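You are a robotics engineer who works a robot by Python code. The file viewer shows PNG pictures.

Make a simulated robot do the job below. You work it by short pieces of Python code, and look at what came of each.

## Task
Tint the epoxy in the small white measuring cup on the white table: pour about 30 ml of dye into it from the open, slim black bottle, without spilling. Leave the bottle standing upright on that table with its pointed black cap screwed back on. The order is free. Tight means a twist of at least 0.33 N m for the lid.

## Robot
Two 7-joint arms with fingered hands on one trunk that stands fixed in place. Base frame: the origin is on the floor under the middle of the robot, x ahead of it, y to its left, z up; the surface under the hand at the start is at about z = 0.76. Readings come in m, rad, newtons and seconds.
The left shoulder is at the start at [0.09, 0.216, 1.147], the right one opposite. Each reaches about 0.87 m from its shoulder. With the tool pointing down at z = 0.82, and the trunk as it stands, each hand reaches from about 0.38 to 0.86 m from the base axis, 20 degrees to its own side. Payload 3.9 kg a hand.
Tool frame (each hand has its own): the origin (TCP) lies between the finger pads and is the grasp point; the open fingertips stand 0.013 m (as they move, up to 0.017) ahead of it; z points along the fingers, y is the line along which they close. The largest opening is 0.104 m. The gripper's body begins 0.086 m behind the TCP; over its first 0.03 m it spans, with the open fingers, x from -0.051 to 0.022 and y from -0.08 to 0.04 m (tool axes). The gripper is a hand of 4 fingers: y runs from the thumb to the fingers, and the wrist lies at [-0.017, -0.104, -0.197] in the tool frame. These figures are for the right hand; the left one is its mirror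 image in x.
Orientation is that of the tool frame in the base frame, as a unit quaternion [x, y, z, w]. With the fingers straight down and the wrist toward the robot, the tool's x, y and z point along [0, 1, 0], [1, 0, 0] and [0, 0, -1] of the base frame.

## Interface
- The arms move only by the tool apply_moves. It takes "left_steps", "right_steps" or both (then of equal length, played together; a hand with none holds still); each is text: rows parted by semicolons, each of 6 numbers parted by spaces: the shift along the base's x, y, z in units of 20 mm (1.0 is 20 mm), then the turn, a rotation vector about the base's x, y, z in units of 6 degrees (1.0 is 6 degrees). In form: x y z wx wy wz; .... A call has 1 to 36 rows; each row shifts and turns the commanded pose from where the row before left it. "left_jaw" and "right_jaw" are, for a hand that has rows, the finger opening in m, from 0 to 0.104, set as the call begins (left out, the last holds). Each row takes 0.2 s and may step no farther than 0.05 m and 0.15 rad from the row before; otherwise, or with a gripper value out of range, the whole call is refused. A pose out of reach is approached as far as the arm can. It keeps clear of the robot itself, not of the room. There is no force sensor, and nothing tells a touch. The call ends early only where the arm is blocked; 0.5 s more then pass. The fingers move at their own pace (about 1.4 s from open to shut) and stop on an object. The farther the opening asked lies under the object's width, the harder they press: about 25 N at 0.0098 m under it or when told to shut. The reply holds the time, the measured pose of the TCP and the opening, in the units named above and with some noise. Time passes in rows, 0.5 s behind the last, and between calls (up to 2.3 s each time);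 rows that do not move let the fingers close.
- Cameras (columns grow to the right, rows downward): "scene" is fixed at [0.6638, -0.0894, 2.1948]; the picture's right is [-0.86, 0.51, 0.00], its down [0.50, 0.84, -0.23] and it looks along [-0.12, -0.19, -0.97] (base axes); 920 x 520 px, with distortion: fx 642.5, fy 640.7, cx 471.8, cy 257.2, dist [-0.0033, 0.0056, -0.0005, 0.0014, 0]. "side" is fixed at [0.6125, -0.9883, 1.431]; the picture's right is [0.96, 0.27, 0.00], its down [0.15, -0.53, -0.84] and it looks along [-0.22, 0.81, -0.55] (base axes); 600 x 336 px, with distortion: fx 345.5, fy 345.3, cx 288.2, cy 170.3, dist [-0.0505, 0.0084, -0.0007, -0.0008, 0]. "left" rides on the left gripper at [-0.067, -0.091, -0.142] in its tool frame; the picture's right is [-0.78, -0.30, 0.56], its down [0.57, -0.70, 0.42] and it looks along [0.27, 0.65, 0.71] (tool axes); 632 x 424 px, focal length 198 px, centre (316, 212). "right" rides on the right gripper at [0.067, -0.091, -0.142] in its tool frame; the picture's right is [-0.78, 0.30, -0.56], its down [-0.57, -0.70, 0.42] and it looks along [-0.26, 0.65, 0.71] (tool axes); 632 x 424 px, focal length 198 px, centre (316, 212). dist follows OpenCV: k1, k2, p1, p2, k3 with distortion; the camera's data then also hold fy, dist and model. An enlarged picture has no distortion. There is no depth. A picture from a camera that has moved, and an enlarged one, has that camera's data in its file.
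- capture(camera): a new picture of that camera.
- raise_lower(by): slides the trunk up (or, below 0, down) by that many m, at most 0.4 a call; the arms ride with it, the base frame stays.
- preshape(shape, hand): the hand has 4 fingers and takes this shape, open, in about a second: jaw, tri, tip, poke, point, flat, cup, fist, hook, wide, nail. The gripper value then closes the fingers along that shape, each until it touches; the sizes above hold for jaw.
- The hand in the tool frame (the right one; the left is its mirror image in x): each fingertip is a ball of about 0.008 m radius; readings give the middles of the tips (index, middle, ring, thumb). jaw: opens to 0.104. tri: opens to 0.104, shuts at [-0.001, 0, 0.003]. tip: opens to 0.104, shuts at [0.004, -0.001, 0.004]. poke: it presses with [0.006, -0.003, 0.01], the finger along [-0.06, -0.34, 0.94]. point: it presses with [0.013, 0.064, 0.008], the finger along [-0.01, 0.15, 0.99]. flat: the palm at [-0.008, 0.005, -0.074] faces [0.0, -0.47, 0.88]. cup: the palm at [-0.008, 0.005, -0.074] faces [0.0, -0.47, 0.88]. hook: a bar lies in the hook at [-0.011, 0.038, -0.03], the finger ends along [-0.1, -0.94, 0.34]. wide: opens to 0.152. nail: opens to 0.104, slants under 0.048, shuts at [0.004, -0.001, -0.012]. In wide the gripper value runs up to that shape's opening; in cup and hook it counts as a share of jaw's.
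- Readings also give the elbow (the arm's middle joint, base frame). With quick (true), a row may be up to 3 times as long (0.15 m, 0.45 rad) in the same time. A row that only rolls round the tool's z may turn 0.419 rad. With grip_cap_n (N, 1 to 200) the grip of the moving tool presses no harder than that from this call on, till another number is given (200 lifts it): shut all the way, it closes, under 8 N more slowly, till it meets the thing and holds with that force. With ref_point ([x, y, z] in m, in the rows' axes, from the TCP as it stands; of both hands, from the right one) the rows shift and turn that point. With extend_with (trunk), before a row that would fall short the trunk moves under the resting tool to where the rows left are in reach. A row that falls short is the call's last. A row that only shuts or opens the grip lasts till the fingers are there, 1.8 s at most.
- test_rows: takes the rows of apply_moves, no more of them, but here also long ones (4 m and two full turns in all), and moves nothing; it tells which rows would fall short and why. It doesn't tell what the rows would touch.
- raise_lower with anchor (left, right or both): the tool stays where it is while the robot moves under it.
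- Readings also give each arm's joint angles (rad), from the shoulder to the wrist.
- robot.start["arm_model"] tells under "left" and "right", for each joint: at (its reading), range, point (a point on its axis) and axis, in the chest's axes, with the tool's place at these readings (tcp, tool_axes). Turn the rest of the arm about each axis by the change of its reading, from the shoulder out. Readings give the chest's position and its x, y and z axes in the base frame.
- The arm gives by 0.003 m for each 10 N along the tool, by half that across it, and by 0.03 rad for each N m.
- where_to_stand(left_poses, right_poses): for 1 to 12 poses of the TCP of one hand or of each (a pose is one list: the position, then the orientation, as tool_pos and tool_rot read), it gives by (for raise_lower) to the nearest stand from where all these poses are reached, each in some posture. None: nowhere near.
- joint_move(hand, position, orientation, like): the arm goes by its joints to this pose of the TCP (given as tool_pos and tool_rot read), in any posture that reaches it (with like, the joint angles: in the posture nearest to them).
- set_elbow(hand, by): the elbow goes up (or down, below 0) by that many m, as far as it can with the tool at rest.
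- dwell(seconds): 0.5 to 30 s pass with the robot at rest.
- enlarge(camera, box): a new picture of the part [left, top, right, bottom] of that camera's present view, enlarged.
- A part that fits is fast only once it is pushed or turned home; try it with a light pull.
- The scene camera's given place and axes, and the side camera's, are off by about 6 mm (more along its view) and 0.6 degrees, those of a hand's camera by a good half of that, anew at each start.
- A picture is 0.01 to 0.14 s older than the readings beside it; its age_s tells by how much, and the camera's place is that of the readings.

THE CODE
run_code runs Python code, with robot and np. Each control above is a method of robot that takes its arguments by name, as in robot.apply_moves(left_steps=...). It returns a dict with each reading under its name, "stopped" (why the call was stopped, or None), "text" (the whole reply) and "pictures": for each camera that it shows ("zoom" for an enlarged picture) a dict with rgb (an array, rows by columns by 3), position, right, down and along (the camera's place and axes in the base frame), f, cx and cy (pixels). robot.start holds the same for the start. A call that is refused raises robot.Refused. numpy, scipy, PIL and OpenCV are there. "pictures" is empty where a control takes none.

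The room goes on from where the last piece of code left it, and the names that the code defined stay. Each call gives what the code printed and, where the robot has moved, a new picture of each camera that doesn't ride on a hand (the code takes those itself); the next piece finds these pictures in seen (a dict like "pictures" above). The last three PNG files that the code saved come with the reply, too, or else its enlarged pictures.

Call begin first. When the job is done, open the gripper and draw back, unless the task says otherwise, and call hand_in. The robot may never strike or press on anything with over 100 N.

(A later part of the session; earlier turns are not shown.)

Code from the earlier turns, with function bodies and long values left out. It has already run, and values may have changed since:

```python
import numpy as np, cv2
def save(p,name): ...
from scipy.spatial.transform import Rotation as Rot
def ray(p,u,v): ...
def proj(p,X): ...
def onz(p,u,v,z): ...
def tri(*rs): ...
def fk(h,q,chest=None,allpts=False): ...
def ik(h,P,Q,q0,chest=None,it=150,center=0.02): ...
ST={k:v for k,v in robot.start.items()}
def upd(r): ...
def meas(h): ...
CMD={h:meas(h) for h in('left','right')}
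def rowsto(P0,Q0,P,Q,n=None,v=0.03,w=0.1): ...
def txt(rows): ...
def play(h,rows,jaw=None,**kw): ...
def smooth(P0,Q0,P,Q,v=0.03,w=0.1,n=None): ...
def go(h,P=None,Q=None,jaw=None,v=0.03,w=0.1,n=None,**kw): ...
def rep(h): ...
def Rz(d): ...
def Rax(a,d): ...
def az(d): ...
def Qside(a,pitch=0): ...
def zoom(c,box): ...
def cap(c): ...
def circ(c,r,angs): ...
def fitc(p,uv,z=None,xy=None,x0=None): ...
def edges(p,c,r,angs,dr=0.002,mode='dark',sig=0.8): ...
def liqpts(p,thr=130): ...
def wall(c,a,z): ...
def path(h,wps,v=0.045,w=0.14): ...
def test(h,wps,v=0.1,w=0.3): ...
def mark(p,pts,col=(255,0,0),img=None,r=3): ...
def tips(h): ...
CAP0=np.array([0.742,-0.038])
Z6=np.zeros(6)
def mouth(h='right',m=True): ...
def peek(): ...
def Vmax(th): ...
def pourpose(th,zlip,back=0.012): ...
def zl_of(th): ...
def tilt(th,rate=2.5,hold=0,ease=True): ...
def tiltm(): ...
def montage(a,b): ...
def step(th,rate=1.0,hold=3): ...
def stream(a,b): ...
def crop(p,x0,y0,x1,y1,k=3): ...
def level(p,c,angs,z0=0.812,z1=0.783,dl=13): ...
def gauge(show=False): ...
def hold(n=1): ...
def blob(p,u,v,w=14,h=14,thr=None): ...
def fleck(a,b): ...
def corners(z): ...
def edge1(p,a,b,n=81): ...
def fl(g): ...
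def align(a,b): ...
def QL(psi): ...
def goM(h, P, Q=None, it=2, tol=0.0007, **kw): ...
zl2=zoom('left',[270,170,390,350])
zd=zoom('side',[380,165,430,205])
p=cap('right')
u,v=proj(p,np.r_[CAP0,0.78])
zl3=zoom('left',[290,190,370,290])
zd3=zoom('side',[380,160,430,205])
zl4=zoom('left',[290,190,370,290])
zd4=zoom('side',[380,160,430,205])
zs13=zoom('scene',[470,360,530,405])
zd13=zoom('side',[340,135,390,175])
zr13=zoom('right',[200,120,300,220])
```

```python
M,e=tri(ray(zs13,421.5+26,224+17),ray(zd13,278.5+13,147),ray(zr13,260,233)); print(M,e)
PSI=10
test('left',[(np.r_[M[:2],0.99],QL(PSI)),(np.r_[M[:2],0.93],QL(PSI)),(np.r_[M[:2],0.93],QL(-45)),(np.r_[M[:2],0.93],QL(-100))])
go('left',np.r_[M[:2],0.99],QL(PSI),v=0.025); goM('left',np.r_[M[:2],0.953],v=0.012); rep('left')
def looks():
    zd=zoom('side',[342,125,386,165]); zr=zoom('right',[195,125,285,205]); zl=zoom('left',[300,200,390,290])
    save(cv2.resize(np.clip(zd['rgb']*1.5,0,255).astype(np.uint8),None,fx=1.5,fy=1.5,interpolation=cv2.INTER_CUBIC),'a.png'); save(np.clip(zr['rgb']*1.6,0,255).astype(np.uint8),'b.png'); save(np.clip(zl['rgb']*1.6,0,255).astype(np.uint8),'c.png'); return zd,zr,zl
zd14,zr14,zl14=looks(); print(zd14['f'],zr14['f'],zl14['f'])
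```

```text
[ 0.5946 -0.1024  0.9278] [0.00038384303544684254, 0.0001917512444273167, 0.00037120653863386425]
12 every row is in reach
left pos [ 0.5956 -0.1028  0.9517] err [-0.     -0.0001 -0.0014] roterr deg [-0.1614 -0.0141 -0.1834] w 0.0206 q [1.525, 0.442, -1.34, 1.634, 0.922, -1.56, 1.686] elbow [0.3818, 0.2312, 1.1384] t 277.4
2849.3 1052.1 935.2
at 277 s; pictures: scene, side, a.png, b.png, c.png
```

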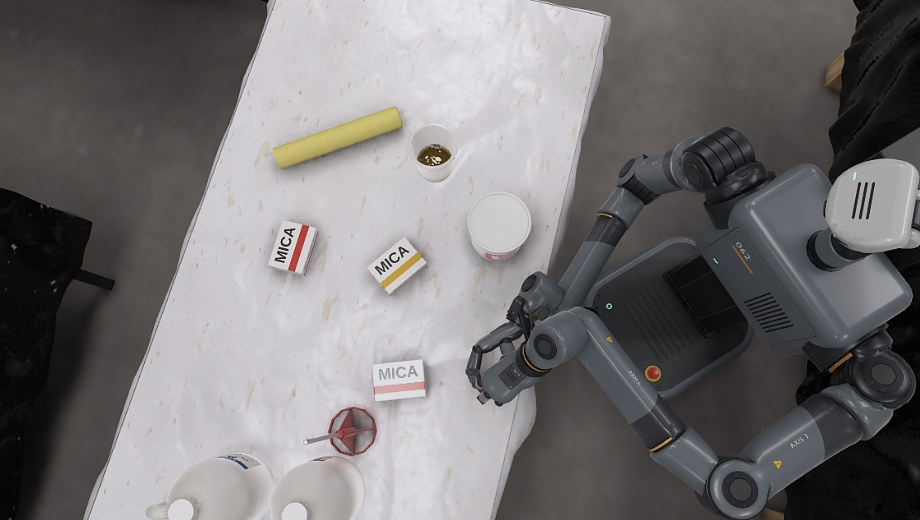

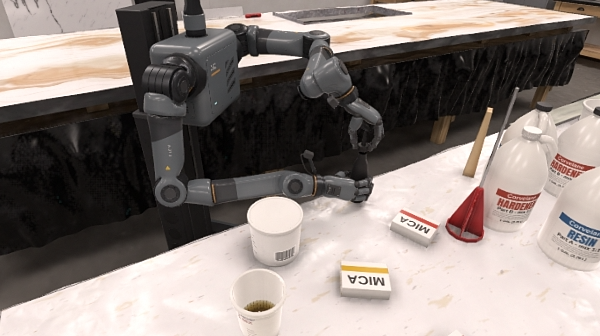

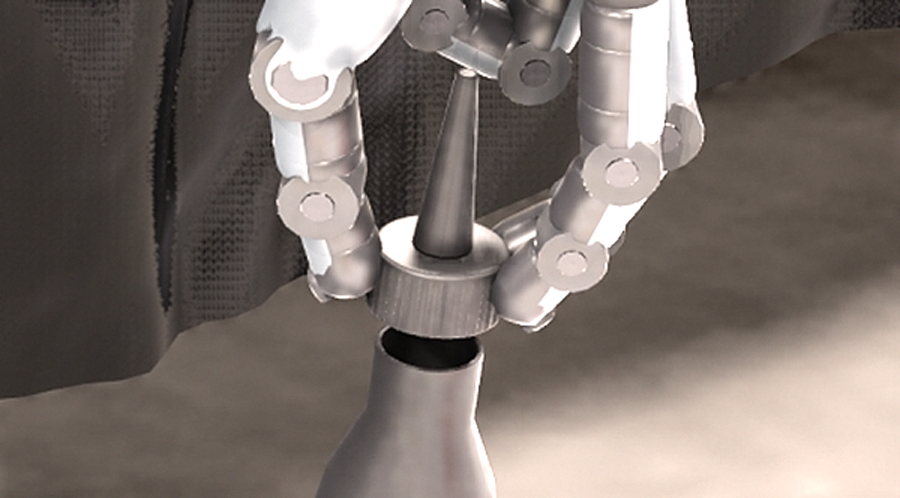

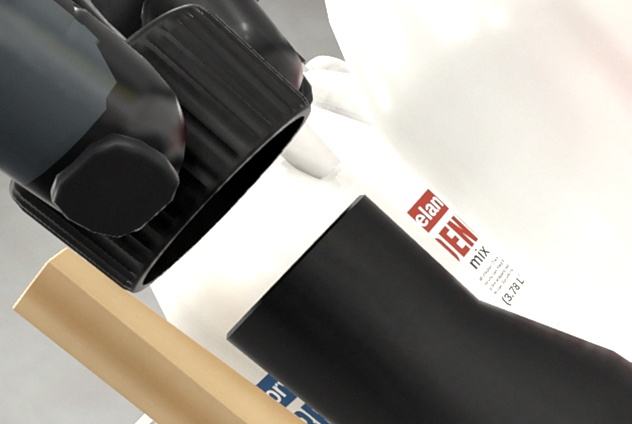

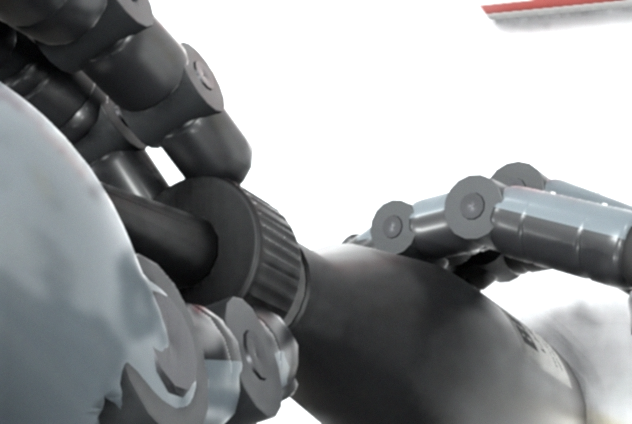

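```python
def T2(s,r_): return tri(ray(zd14,s[0]/1.5+13,s[1]/1.5),ray(zr14,*r_))
m_=T2((429,346),(294,266)); b_=T2((433,307),(224.5,200)); t_=T2((444,247),(100,98))
print(m_,b_,t_); print('bottom-mouth',b_[0]-m_[0],'axis',(t_[0]-b_[0]))
print('nozzle tip expected',(proj(zd14,b_[0]+[0,0,0.062])-[13,0])*1.5)
print('cap bottom in tool',meas('left')[1].T@(b_[0]-meas('left')[0]))
```

```text
(array([ 0.5943, -0.1019,  0.9277]), [0.0003486011136740744, 0.00034860111367393564]) (array([ 0.594 , -0.1025,  0.9383]), [0.00025828952551666787, 0.00025828952551643195]) (array([ 0.5944, -0.102 ,  0.9544]), [0.0006546812157998543, 0.0006546812157996386])
bottom-mouth [-0.0003 -0.0006  0.0106] axis [0.0004 0.0005 0.016 ]
nozzle tip expected [466.4611  64.4085]
cap bottom in tool [ 0.0006 -0.0015  0.0134]
at 277 s; pictures: none, as the robot has not moved
```

```python
go('left',CMD['left'][0]+[0.0003,0.0005,-0.008],n=4); rep('left')
ims=[]
for dz in (0.006,0.003,0.003):
    go('left',CMD['left'][0]+[0,0,-dz],n=3); rep('left')
    zr=zoom('right',[195,125,285,205]); ims.append(np.clip(zr['rgb'][:,:450]*1.6,0,255).astype(np.uint8))
zd15,zr15,zl15=looks(); save(np.hstack(ims),'b.png')
```

```text
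left pos [ 0.5954 -0.1027  0.946 ] err [-0.0005 -0.0005  0.0009] roterr deg [-0.1614 -0.0141 -0.1834] w 0.0204 q [1.515, 0.438, -1.351, 1.63, 0.909, -1.552, 1.689] elbow [0.3812, 0.2299, 1.1348] t 278.4
left pos [ 0.5962 -0.1025  0.9377] err [ 0.0003 -0.0003 -0.0014] roterr deg [-0.1614 -0.0141 -0.1834] w 0.0204 q [1.503, 0.438, -1.358, 1.632, 0.899, -1.545, 1.696] elbow [0.3828, 0.2324, 1.1298] t 279.5
left pos [ 0.5956 -0.1031  0.9362] err [-0.0003 -0.0009  0.0001] roterr deg [-0.1614 -0.0141 -0.1834] w 0.0203 q [1.499, 0.435, -1.361, 1.63, 0.894, -1.541, 1.698] elbow [0.3794, 0.2315, 1.1292] t 280.4
left pos [ 0.5957 -0.1023  0.9331] err [-0.0002 -0.0001  0.    ] roterr deg [-0.1614 -0.0141 -0.1834] w 0.0203 q [1.496, 0.433, -1.365, 1.628, 0.888, -1.538, 1.7] elbow [0.3798, 0.23, 1.1304] t 281.3
at 281 s; pictures: scene, side, a.png, c.png, b.png
```

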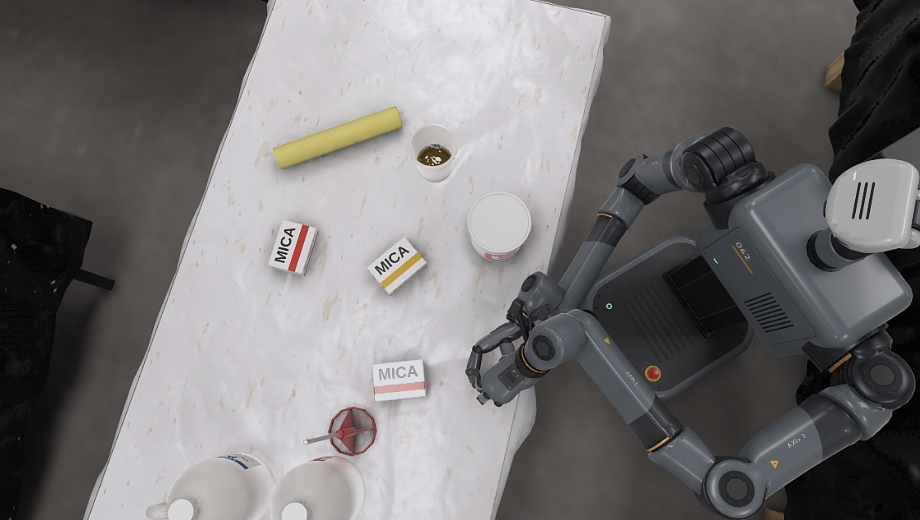

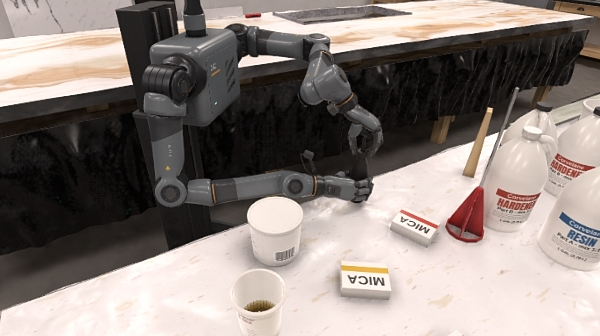

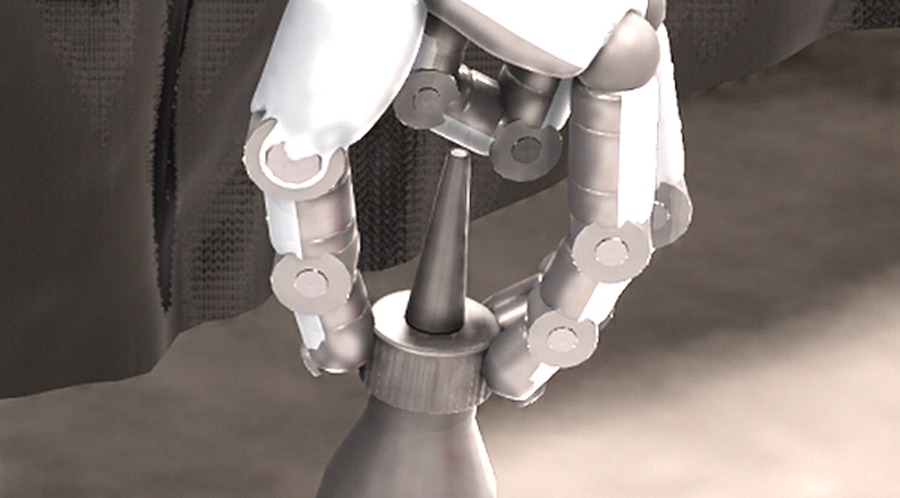

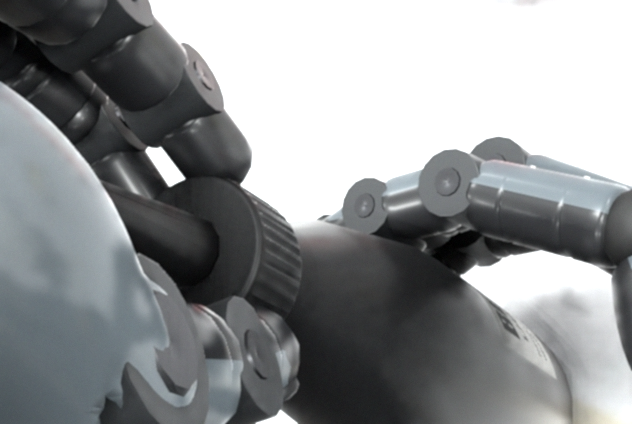

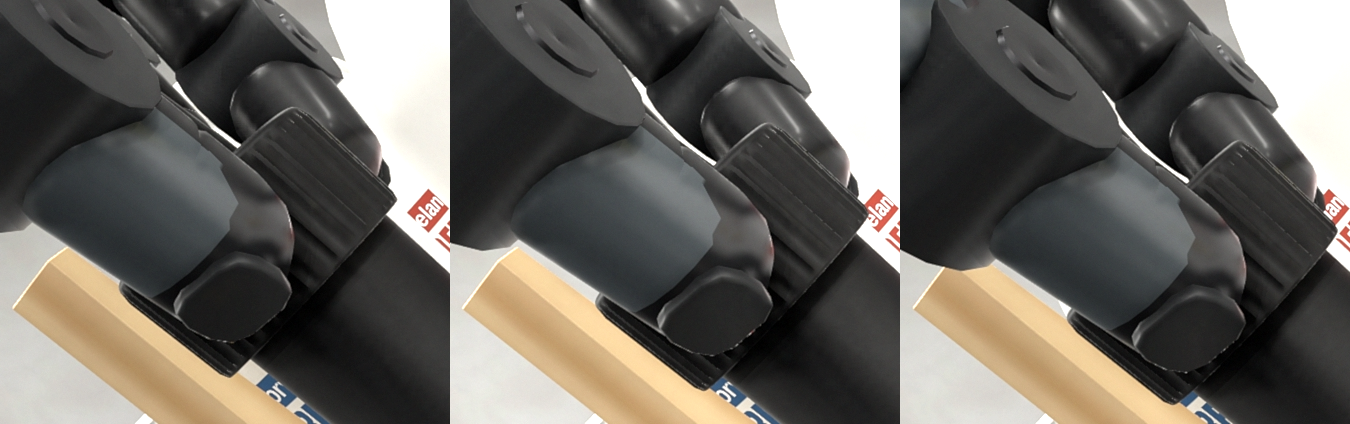

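```python
def gray(z): return z['rgb'].astype(np.float32).mean(2)
def track(z0,z1,box):
    x0,y0,x1,y1=box; t=gray(z0)[y0:y1,x0:x1]; R=cv2.matchTemplate(gray(z1),t,cv2.TM_CCOEFF_NORMED); _,mx,_,(u,v)=cv2.minMaxLoc(R); return u-x0,v-y0,round(mx,2)
prev=zr15; ims=[]; tot=0
for k in range(4):
    go('left',CMD['left'][0]+[0,0,-0.0015],n=2); play('left',[Z6]); rep('left')
    zr=zoom('right',[195,125,285,205]); tr=track(zr15,zr,(295,160,400,280)); t2=track(prev,zr,(295+int(tot*0.73),160+int(tot*0.68),400+int(tot*0.73),280+int(tot*0.68)))
    mv=np.hypot(*t2[:2]); tot+=mv; print(tr,t2,'moved mm',mv/8.6); prev=zr; ims.append(np.clip(zr['rgb'][:,120:540]*1.6,0,255).astype(np.uint8))
    if mv/8.6<0.6: break
zd16,zr16,zl16=looks(); save(np.hstack(ims),'b.png')
```

```text
left pos [ 0.5954 -0.1024  0.9326] err [-0.0005 -0.0002  0.001 ] roterr deg [-0.1614 -0.0141 -0.1834] w 0.0203 q [1.494, 0.433, -1.367, 1.628, 0.887, -1.538, 1.7] elbow [0.3811, 0.2326, 1.1268] t 282.4
(4, 3, 0.96) (4, 3, 0.96) moved mm 0.5813953488372093
at 282 s; pictures: scene, side, a.png, c.png, b.png
```

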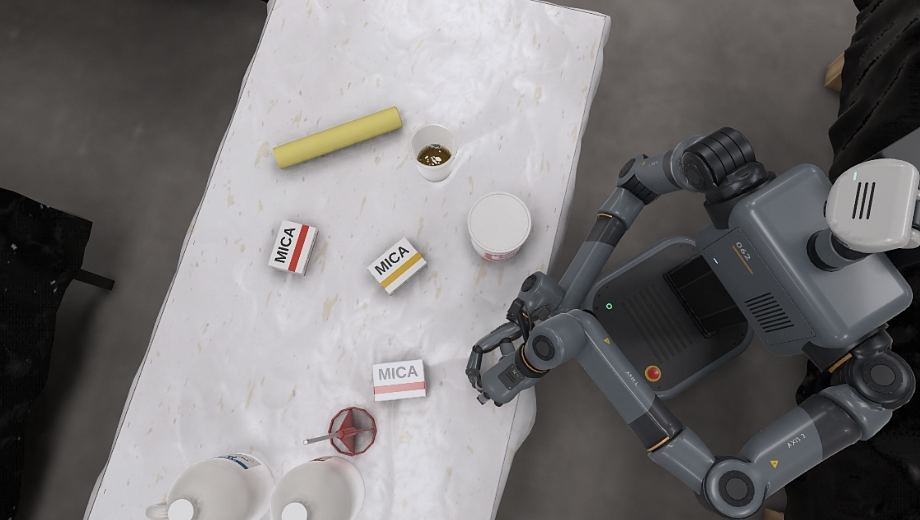

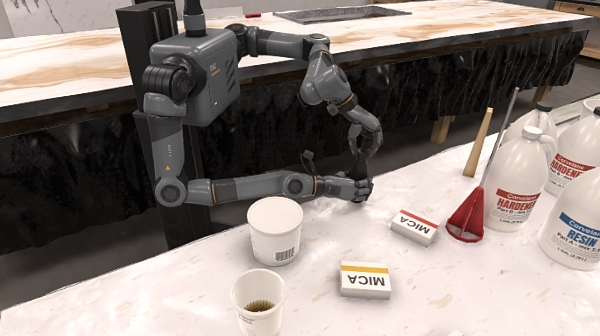

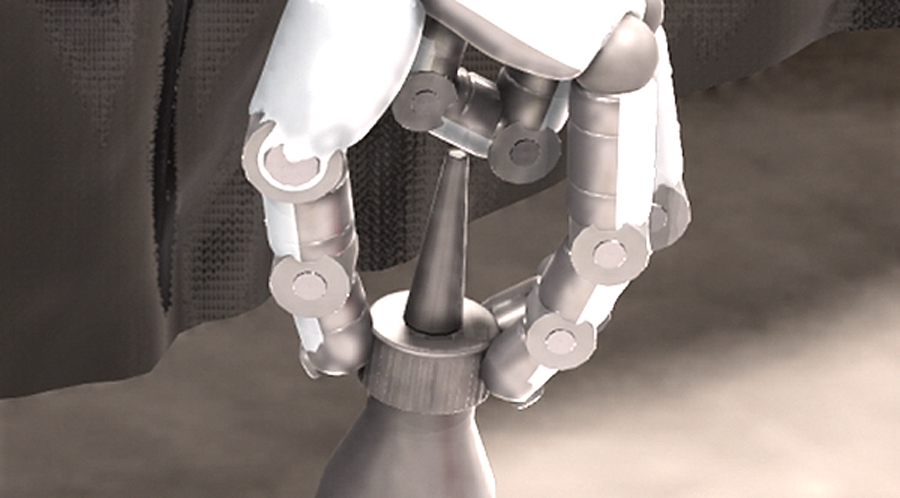

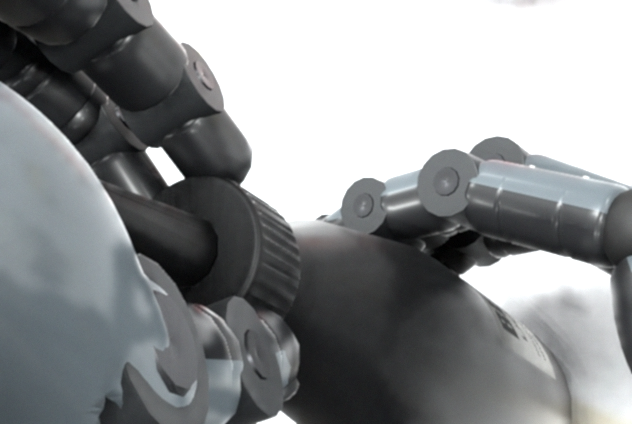

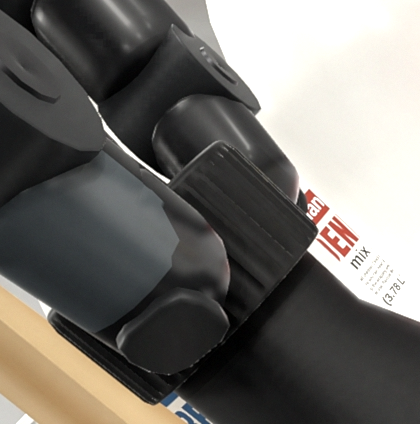

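```python
go('left',CMD['left'][0]+[0,0,-0.0012],n=2); rep('left')
CT=np.array([0.0006,-0.0015,0.0])
CC=CMD['left'][0]+CMD['left'][1]@CT; print(CC)
PS=[10.0]
def twist(psi,dz=0.0,rate=5,jaw=None,**kw):
    P,Q=CMD['left']; z0=P[2]; n=max(1,int(np.ceil(abs(psi-PS[0])/rate))); rows=[]
    for k in np.linspace(0,1,n+1)[1:]:
        q=QL(PS[0]+(psi-PS[0])*k); p=CC-q@CT; p[2]=z0+dz*k; rows+=rowsto(P,Q,p,q,n=1); P,Q=p,q
    play('left',rows,jaw,**kw); PS[0]=psi
def errs():
    o=[]
    for h in ('left','right'):
        P,Q=meas(h); o.append('%s dp %s dr %s w %.4f'%(h,((P-CMD[h][0])*1000).round(1),np.degrees(Rot.from_matrix(Q@CMD[h][1].T).as_rotvec()).round(2),ST[h+'_width']))
    print('psi %.0f z %.4f'%(PS[0],meas('left')[0][2]),' | '.join(o))
def br(a,k=1.6): return np.clip(a*k,0,255).astype(np.uint8)
def snap():
    zl=zoom('left',[315,225,365,275]); zd=zoom('side',[342,130,386,195]); zr=zoom('right',[195,125,285,205])
    return zl,zd,zr
def sheet(L,name):
    save(np.vstack([np.hstack([cv2.resize(br(s[0]['rgb'][:,104:528],2.0),(300,300)) for s in L]),np.hstack([br(s[1]['rgb'][16:316,150:450],1.4) for s in L]),np.hstack([cv2.resize(br(s[2]['rgb'][:,130:554]),(300,300)) for s in L])]),name)
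errs(); L=[snap()]
for psi in (-25,-60,-100):
    twist(psi,dz=-0.0003,jaw=0.0,grip_cap_n=15); errs(); L.append(snap())
sheet(L,'a.png'); print(ST['left_joint angles'],ST['left_fingertips'])
```

```text
left pos [ 0.5958 -0.1039  0.9323] err [-0.0001 -0.0017  0.0019] roterr deg [-0.2351 -0.1019 -0.1834] w 0.0202 q [1.494, 0.431, -1.367, 1.628, 0.885, -1.538, 1.702] elbow [0.3811, 0.2326, 1.1268] t 282.9
[ 0.5944 -0.1019  0.9304]
psi 10 z 0.9323 left dp [-0.1 -1.7  1.9] dr [-0.24 -0.1  -0.18] w 0.0202 | right dp [-0.3  0.8  1.3] dr [-0.14 -0.15 -0.01] w 0.0340
psi -25 z 0.9309 left dp [-1.  -0.9  0.8] dr [ 0.12 -0.19  0.09] w 0.0208 | right dp [-0.1  1.1  1.4] dr [-0.25 -0.13 -0.12] w 0.0340
psi -60 z 0.9311 left dp [-0.1  1.7  1.3] dr [ 0.03 -0.11  0.02] w 0.0205 | right dp [-0.1  0.7  1.6] dr [-0.11 -0.05 -0.13] w 0.0331
psi -100 z 0.9302 left dp [-0.8  1.1  0.7] dr [-0.22  0.13  0.02] w 0.0204 | right dp [-0.3  0.4  1.7] dr [ 0.   -0.07 -0.02] w 0.0331
[1.415, 0.461, -1.084, 1.246, 1.864, -1.21, -0.773] [[-0.0079, 0.0171, 0.0041], [0.011, 0.0175, 0.0047], [0.0299, -0.004, -0.0642], [-0.0009, -0.0215, 0.0026]]
at 288 s; pictures: scene, side, a.png
```

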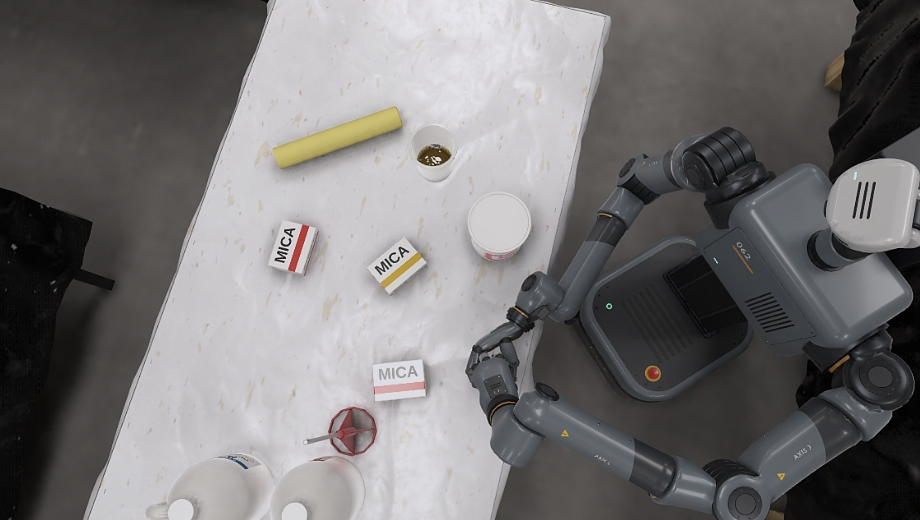

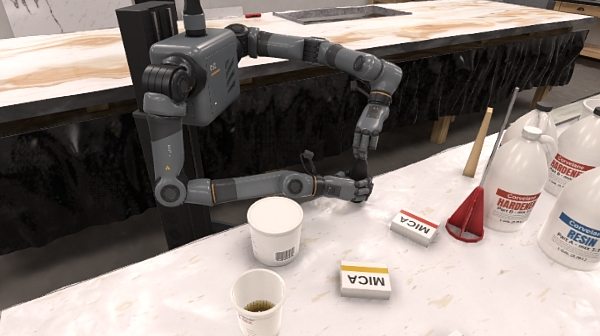

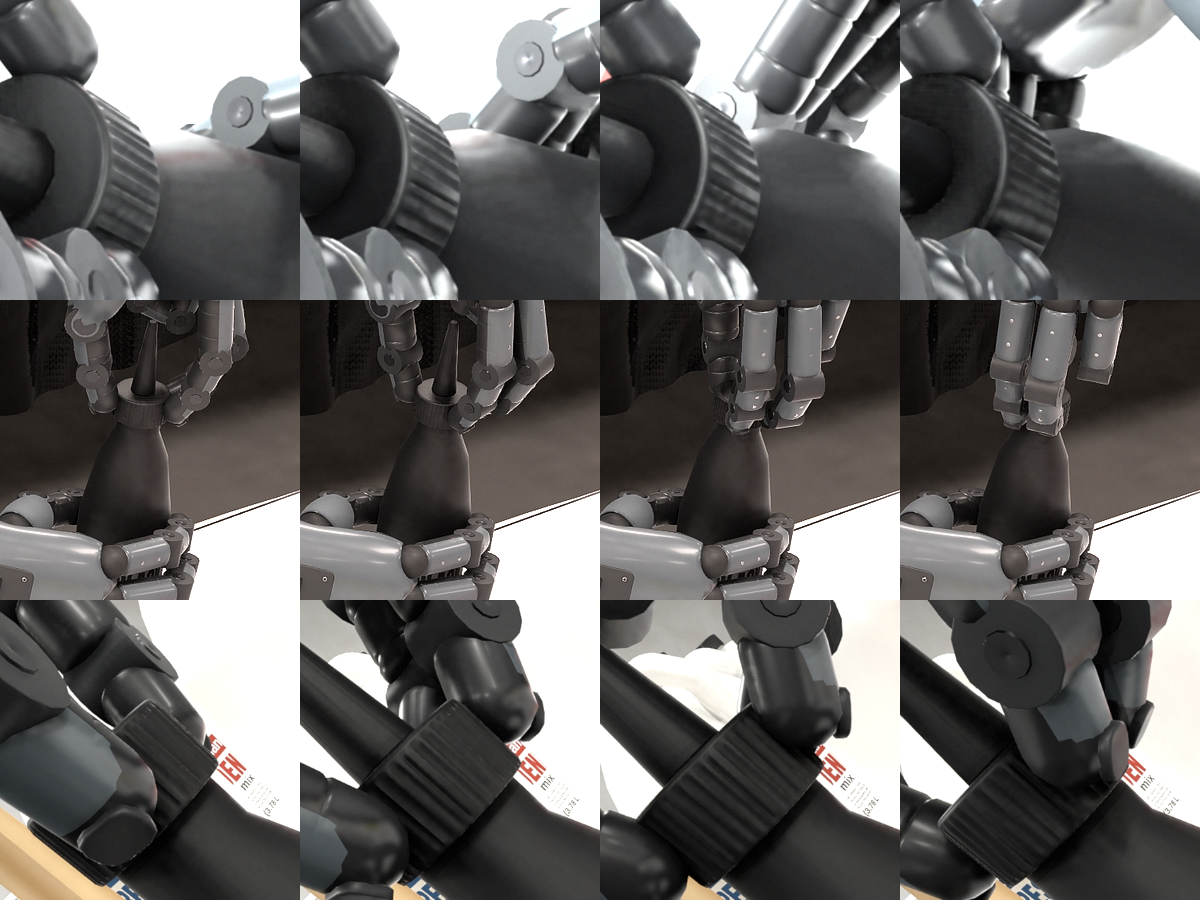

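```python
play('left',[Z6]*3,jaw=0.048); errs(); s_open=snap()
test('left',[(CMD['left'][0],QL(p)) for p in (-50,0,25,50)])
twist(45,dz=0.0005,rate=7); errs(); print(ST['left_joint angles'],ST['left_elbow'])
s2=snap()
play('left',[Z6]*4,jaw=0.0,grip_cap_n=6); play('left',[Z6]*2,jaw=0.0,grip_cap_n=18); errs(); print(ST['left_fingertips'])
L=[snap()]
for psi in (10,-25,-60,-100):
    twist(psi,dz=-0.0004); errs(); L.append(snap())
sheet([s_open,s2,L[0]],'a.png'); sheet(L[1:],'b.png'); print(ST['left_fingertips'])
```

```text
psi -100 z 0.9305 left dp [-0.7 -0.5  1. ] dr [-0.09  0.24  0.02] w 0.0480 | right dp [-0.2  1.1  1.5] dr [-0.18 -0.08 -0.05] w 0.0332
10 every row is in reach
psi 45 z 0.9304 left dp [-0.8 -1.2  0.4] dr [-0.26 -0.02 -0.03] w 0.0480 | right dp [-0.1  0.7  1.4] dr [-0.18 -0.08 -0.05] w 0.0335
[1.587, 0.218, -1.389, 1.337, 1.065, -1.829, 2.168] [0.3759, 0.1653, 1.1362]
psi 45 z 0.9309 left dp [ 0.7 -1.3  0.9] dr [-0.15 -0.06 -0.18] w 0.0229 | right dp [-0.2  0.8  1.4] dr [-0.25 -0.13 -0.12] w 0.0336
[[-0.008, 0.016, 0.0041], [0.0114, 0.0184, 0.0034], [0.0298, -0.0039, -0.0638], [-0.0002, -0.0216, 0.0021]]
psi 10 z 0.9282 left dp [ 1.2 -0.8 -1.4] dr [ 0.18 -0.15 -0.02] w 0.0222 | right dp [-0.1  0.9  1.4] dr [-0.25 -0.13 -0.12] w 0.0334
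psi -25 z 0.9278 left dp [-0.4  0.1 -1.4] dr [ 0.1   0.06 -0.16] w 0.0222 | right dp [-0.   0.8  1.4] dr [-0.11 -0.05 -0.13] w 0.0334
psi -60 z 0.9286 left dp [ 0.   0.5 -0.2] dr [ 0.03 -0.11 -0.2 ] w 0.0222 | right dp [-0.   0.9  1.4] dr [-0.11 -0.05 -0.13] w 0.0334
psi -100 z 0.9269 left dp [-0.7 -0.  -1.5] dr [ 0.    0.   -0.21] w 0.0222 | right dp [-0.3  1.1  1.6] dr [-0.16 -0.18 -0.37] w 0.0337
[[-0.008, 0.016, 0.0041], [0.0105, 0.0179, 0.0035], [0.0298, -0.0039, -0.0638], [-0.0004, -0.0217, 0.0017]]
at 306 s; pictures: scene, side, a.png, b.png
```

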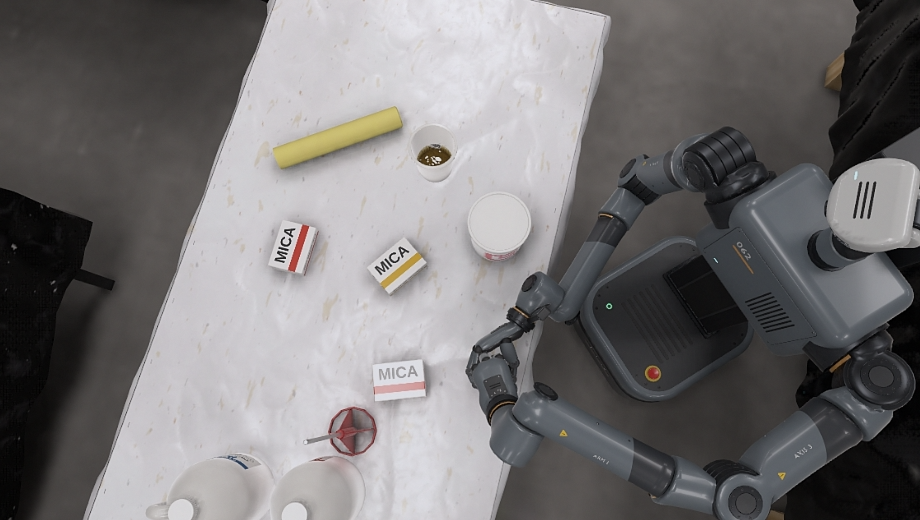

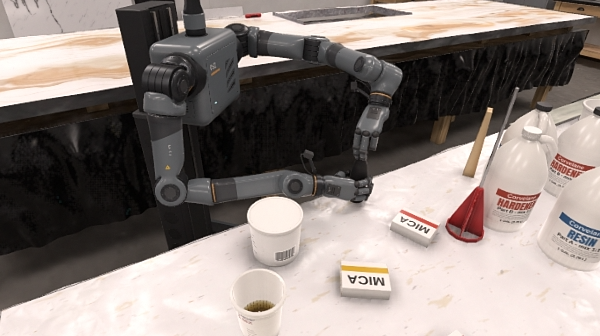

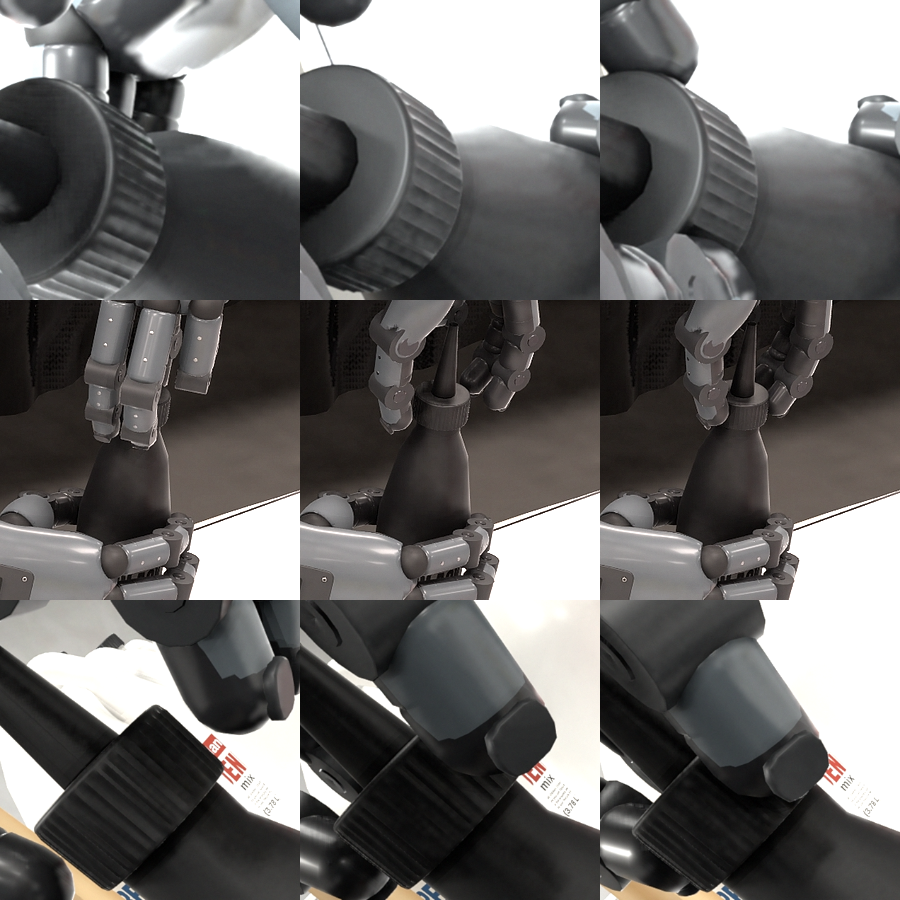

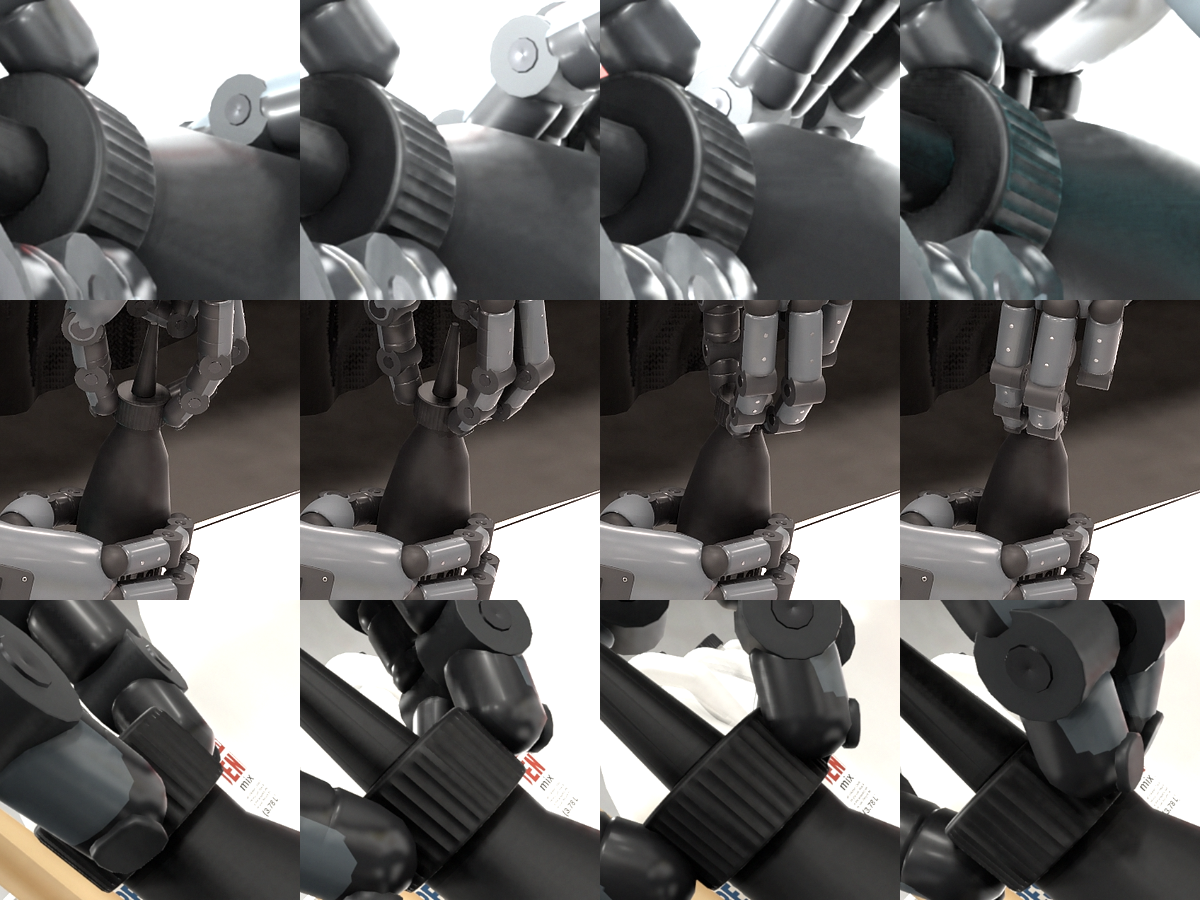

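```python
play('left',[Z6]*3,jaw=0.048); errs()
twist(30,dz=-0.0003,rate=7); errs()
play('left',[Z6]*4,jaw=0.0,grip_cap_n=6); play('left',[Z6]*2,jaw=0.0,grip_cap_n=25); errs(); print(ST['left_fingertips'])
L=[snap()]
def drz(h): return np.degrees(Rot.from_matrix(meas(h)[1]@CMD[h][1].T).as_rotvec())[2]
for psi in (20,10,0,-10,-20,-30,-40):
    twist(psi,dz=-0.0001,rate=2.5); errs(); L.append(snap())
    if drz('left')>0.75: break
sheet(L[:4],'a.png')
if len(L)>4: sheet(L[4:],'b.png')
print(ST['left_fingertips'],ST['right_fingertips'])
```

```text
psi -100 z 0.9265 left dp [-0.3 -0.1 -1.9] dr [ 0.    0.   -0.21] w 0.0486 | right dp [-0.2  0.9  1.5] dr [-0.11 -0.23 -0.19] w 0.0337
psi 30 z 0.9271 left dp [-0.5  2.  -1. ] dr [-0.06 -0.1  -0.1 ] w 0.0486 | right dp [-0.2  1.   1.4] dr [-0.06 -0.31 -0.22] w 0.0336
psi 30 z 0.9262 left dp [ 0.3  0.5 -1.9] dr [-0.06 -0.1  -0.26] w 0.0186 | right dp [-0.1  1.1  1.4] dr [-0.17 -0.27 -0.11] w 0.0335
[[-0.0077, 0.0167, 0.0038], [0.0112, 0.0161, 0.0042], [0.0298, -0.0044, -0.0635], [0.0009, -0.0225, 0.0033]]
psi 20 z 0.9271 left dp [ 0.6  0.5 -0.9] dr [ 0.28 -0.2  -0.05] w 0.0172 | right dp [0.1 0.8 1.5] dr [-0.22 -0.21 -0.29] w 0.0327
psi 10 z 0.9284 left dp [ 1.2 -1.1  0.5] dr [ 0.01 -0.16 -0.02] w 0.0166 | right dp [0.1 1.2 2. ] dr [-0.11 -0.25 -0.41] w 0.0319
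psi 0 z 0.9284 left dp [ 0.8 -0.7  0.6] dr [0.24 0.08 0.32] w 0.0167 | right dp [-0.   1.6  1.9] dr [-0.07 -0.04 -0.57] w 0.0325
psi -10 z 0.9279 left dp [ 0.4 -0.2  0.2] dr [-0.18 -0.15  0.02] w 0.0167 | right dp [0.1 1.1 1.5] dr [-0.04  0.27 -0.41] w 0.0249
psi -20 z 0.9284 left dp [-0.1 -0.1  0.8] dr [-0.35 -0.1   0.46] w 0.0166 | right dp [1.8 1.  1.7] dr [-0.07  0.15 -0.51] w 0.0222
psi -30 z 0.9285 left dp [ 0.6 -0.3  1. ] dr [-0.1  -0.06  0.67] w 0.0169 | right dp [2.  0.6 1.4] dr [-0.04  0.25 -0.63] w 0.0222
psi -40 z 0.9285 left dp [0.7 0.5 1.1] dr [-0.31 -0.15  0.82] w 0.0170 | right dp [2.1 0.7 1.7] dr [ 0.02  0.08 -0.98] w 0.0206
[[-0.0078, 0.0174, 0.0034], [0.0115, 0.0137, 0.0038], [0.0298, -0.0044, -0.0635], [-0.002, -0.0231, 0.0028]] [[0.0082, 0.0138, 0.0014], [-0.0114, 0.0083, 0.0009], [-0.0309, 0.0134, -0.0016], [-0.0005, -0.0186, 0.0007]]
at 324 s; pictures: scene, side, a.png, b.png
```

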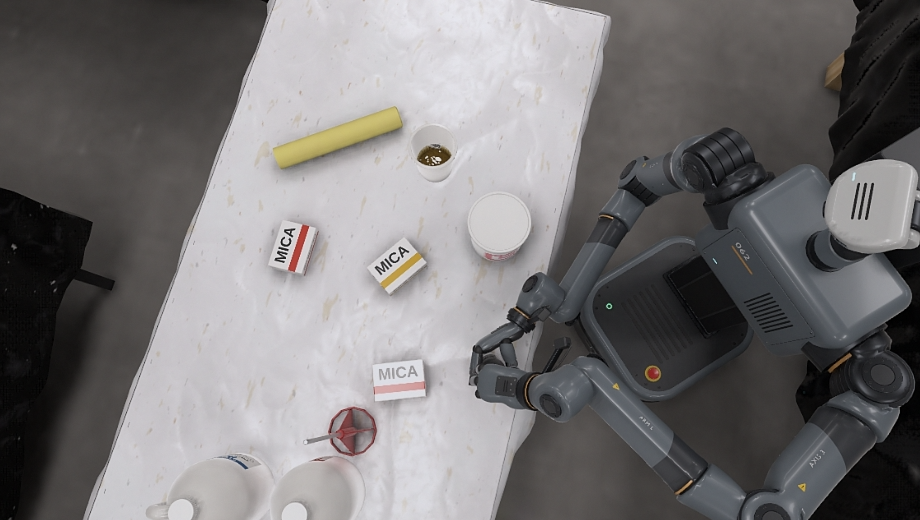

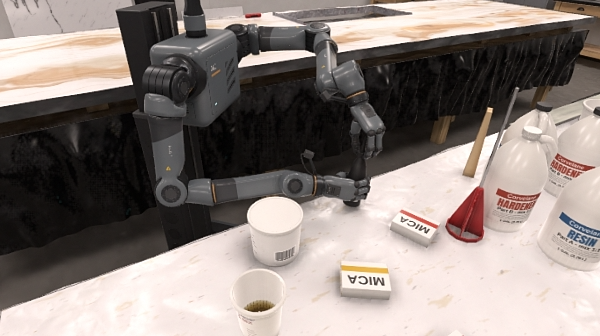

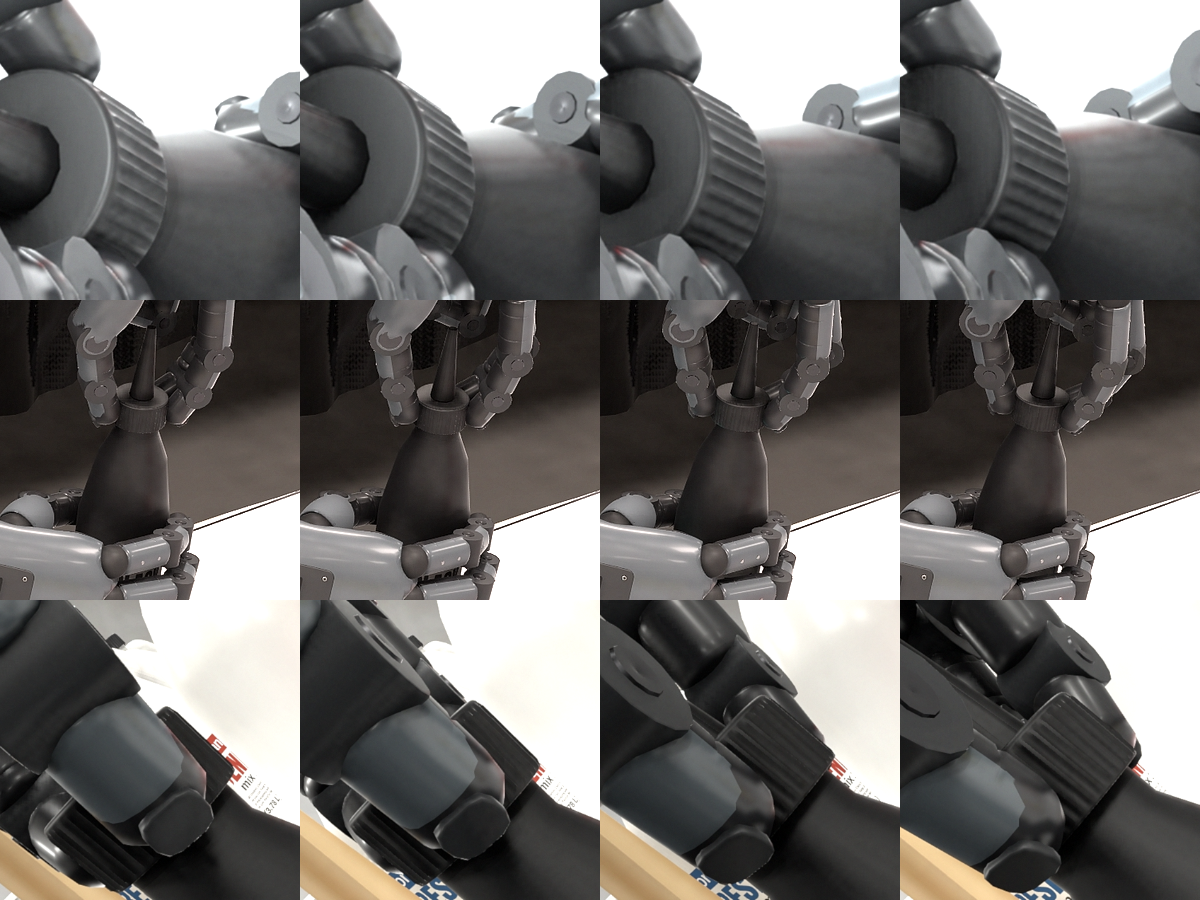

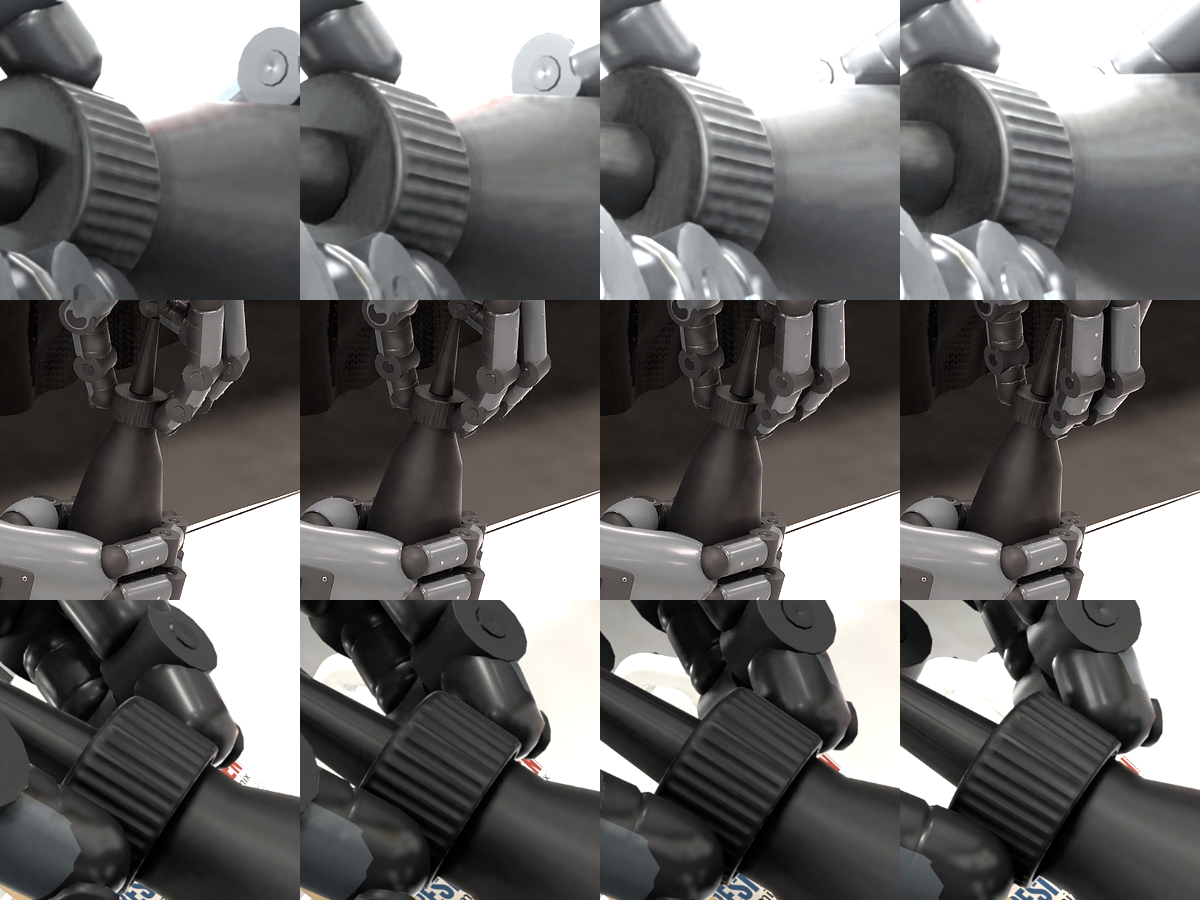

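```python
zs17=zoom('scene',[450,330,560,420]); zd17=zoom('side',[320,125,400,215]); zr17=zoom('right',[170,120,420,345]); 
save(zs17,'a.png'); save(br(cv2.resize(zd17['rgb'],None,fx=1.6,fy=1.6,interpolation=cv2.INTER_CUBIC),1.3),'b.png'); save(br(zr17['rgb'],1.4),'c.png')
for k in range(3): upd(robot.dwell(seconds=0.5)); errs()
```

```text
psi -40 z 0.9285 left dp [0.8 0.4 1.1] dr [-0.31 -0.15  1.08] w 0.0171 | right dp [2.1 0.6 1.8] dr [ 0.02  0.08 -0.98] w 0.0207
psi -40 z 0.9285 left dp [0.7 0.3 1.1] dr [-0.31 -0.15  1.08] w 0.0168 | right dp [2.1 0.5 1.7] dr [ 0.02  0.08 -0.98] w 0.0207
psi -40 z 0.9286 left dp [0.8 0.2 1.2] dr [-0.37 -0.3   1.08] w 0.0168 | right dp [2.1 0.6 1.8] dr [ 0.08  0.12 -1.06] w 0.0215
at 326 s; pictures: scene, side, a.png, b.png, c.png
```

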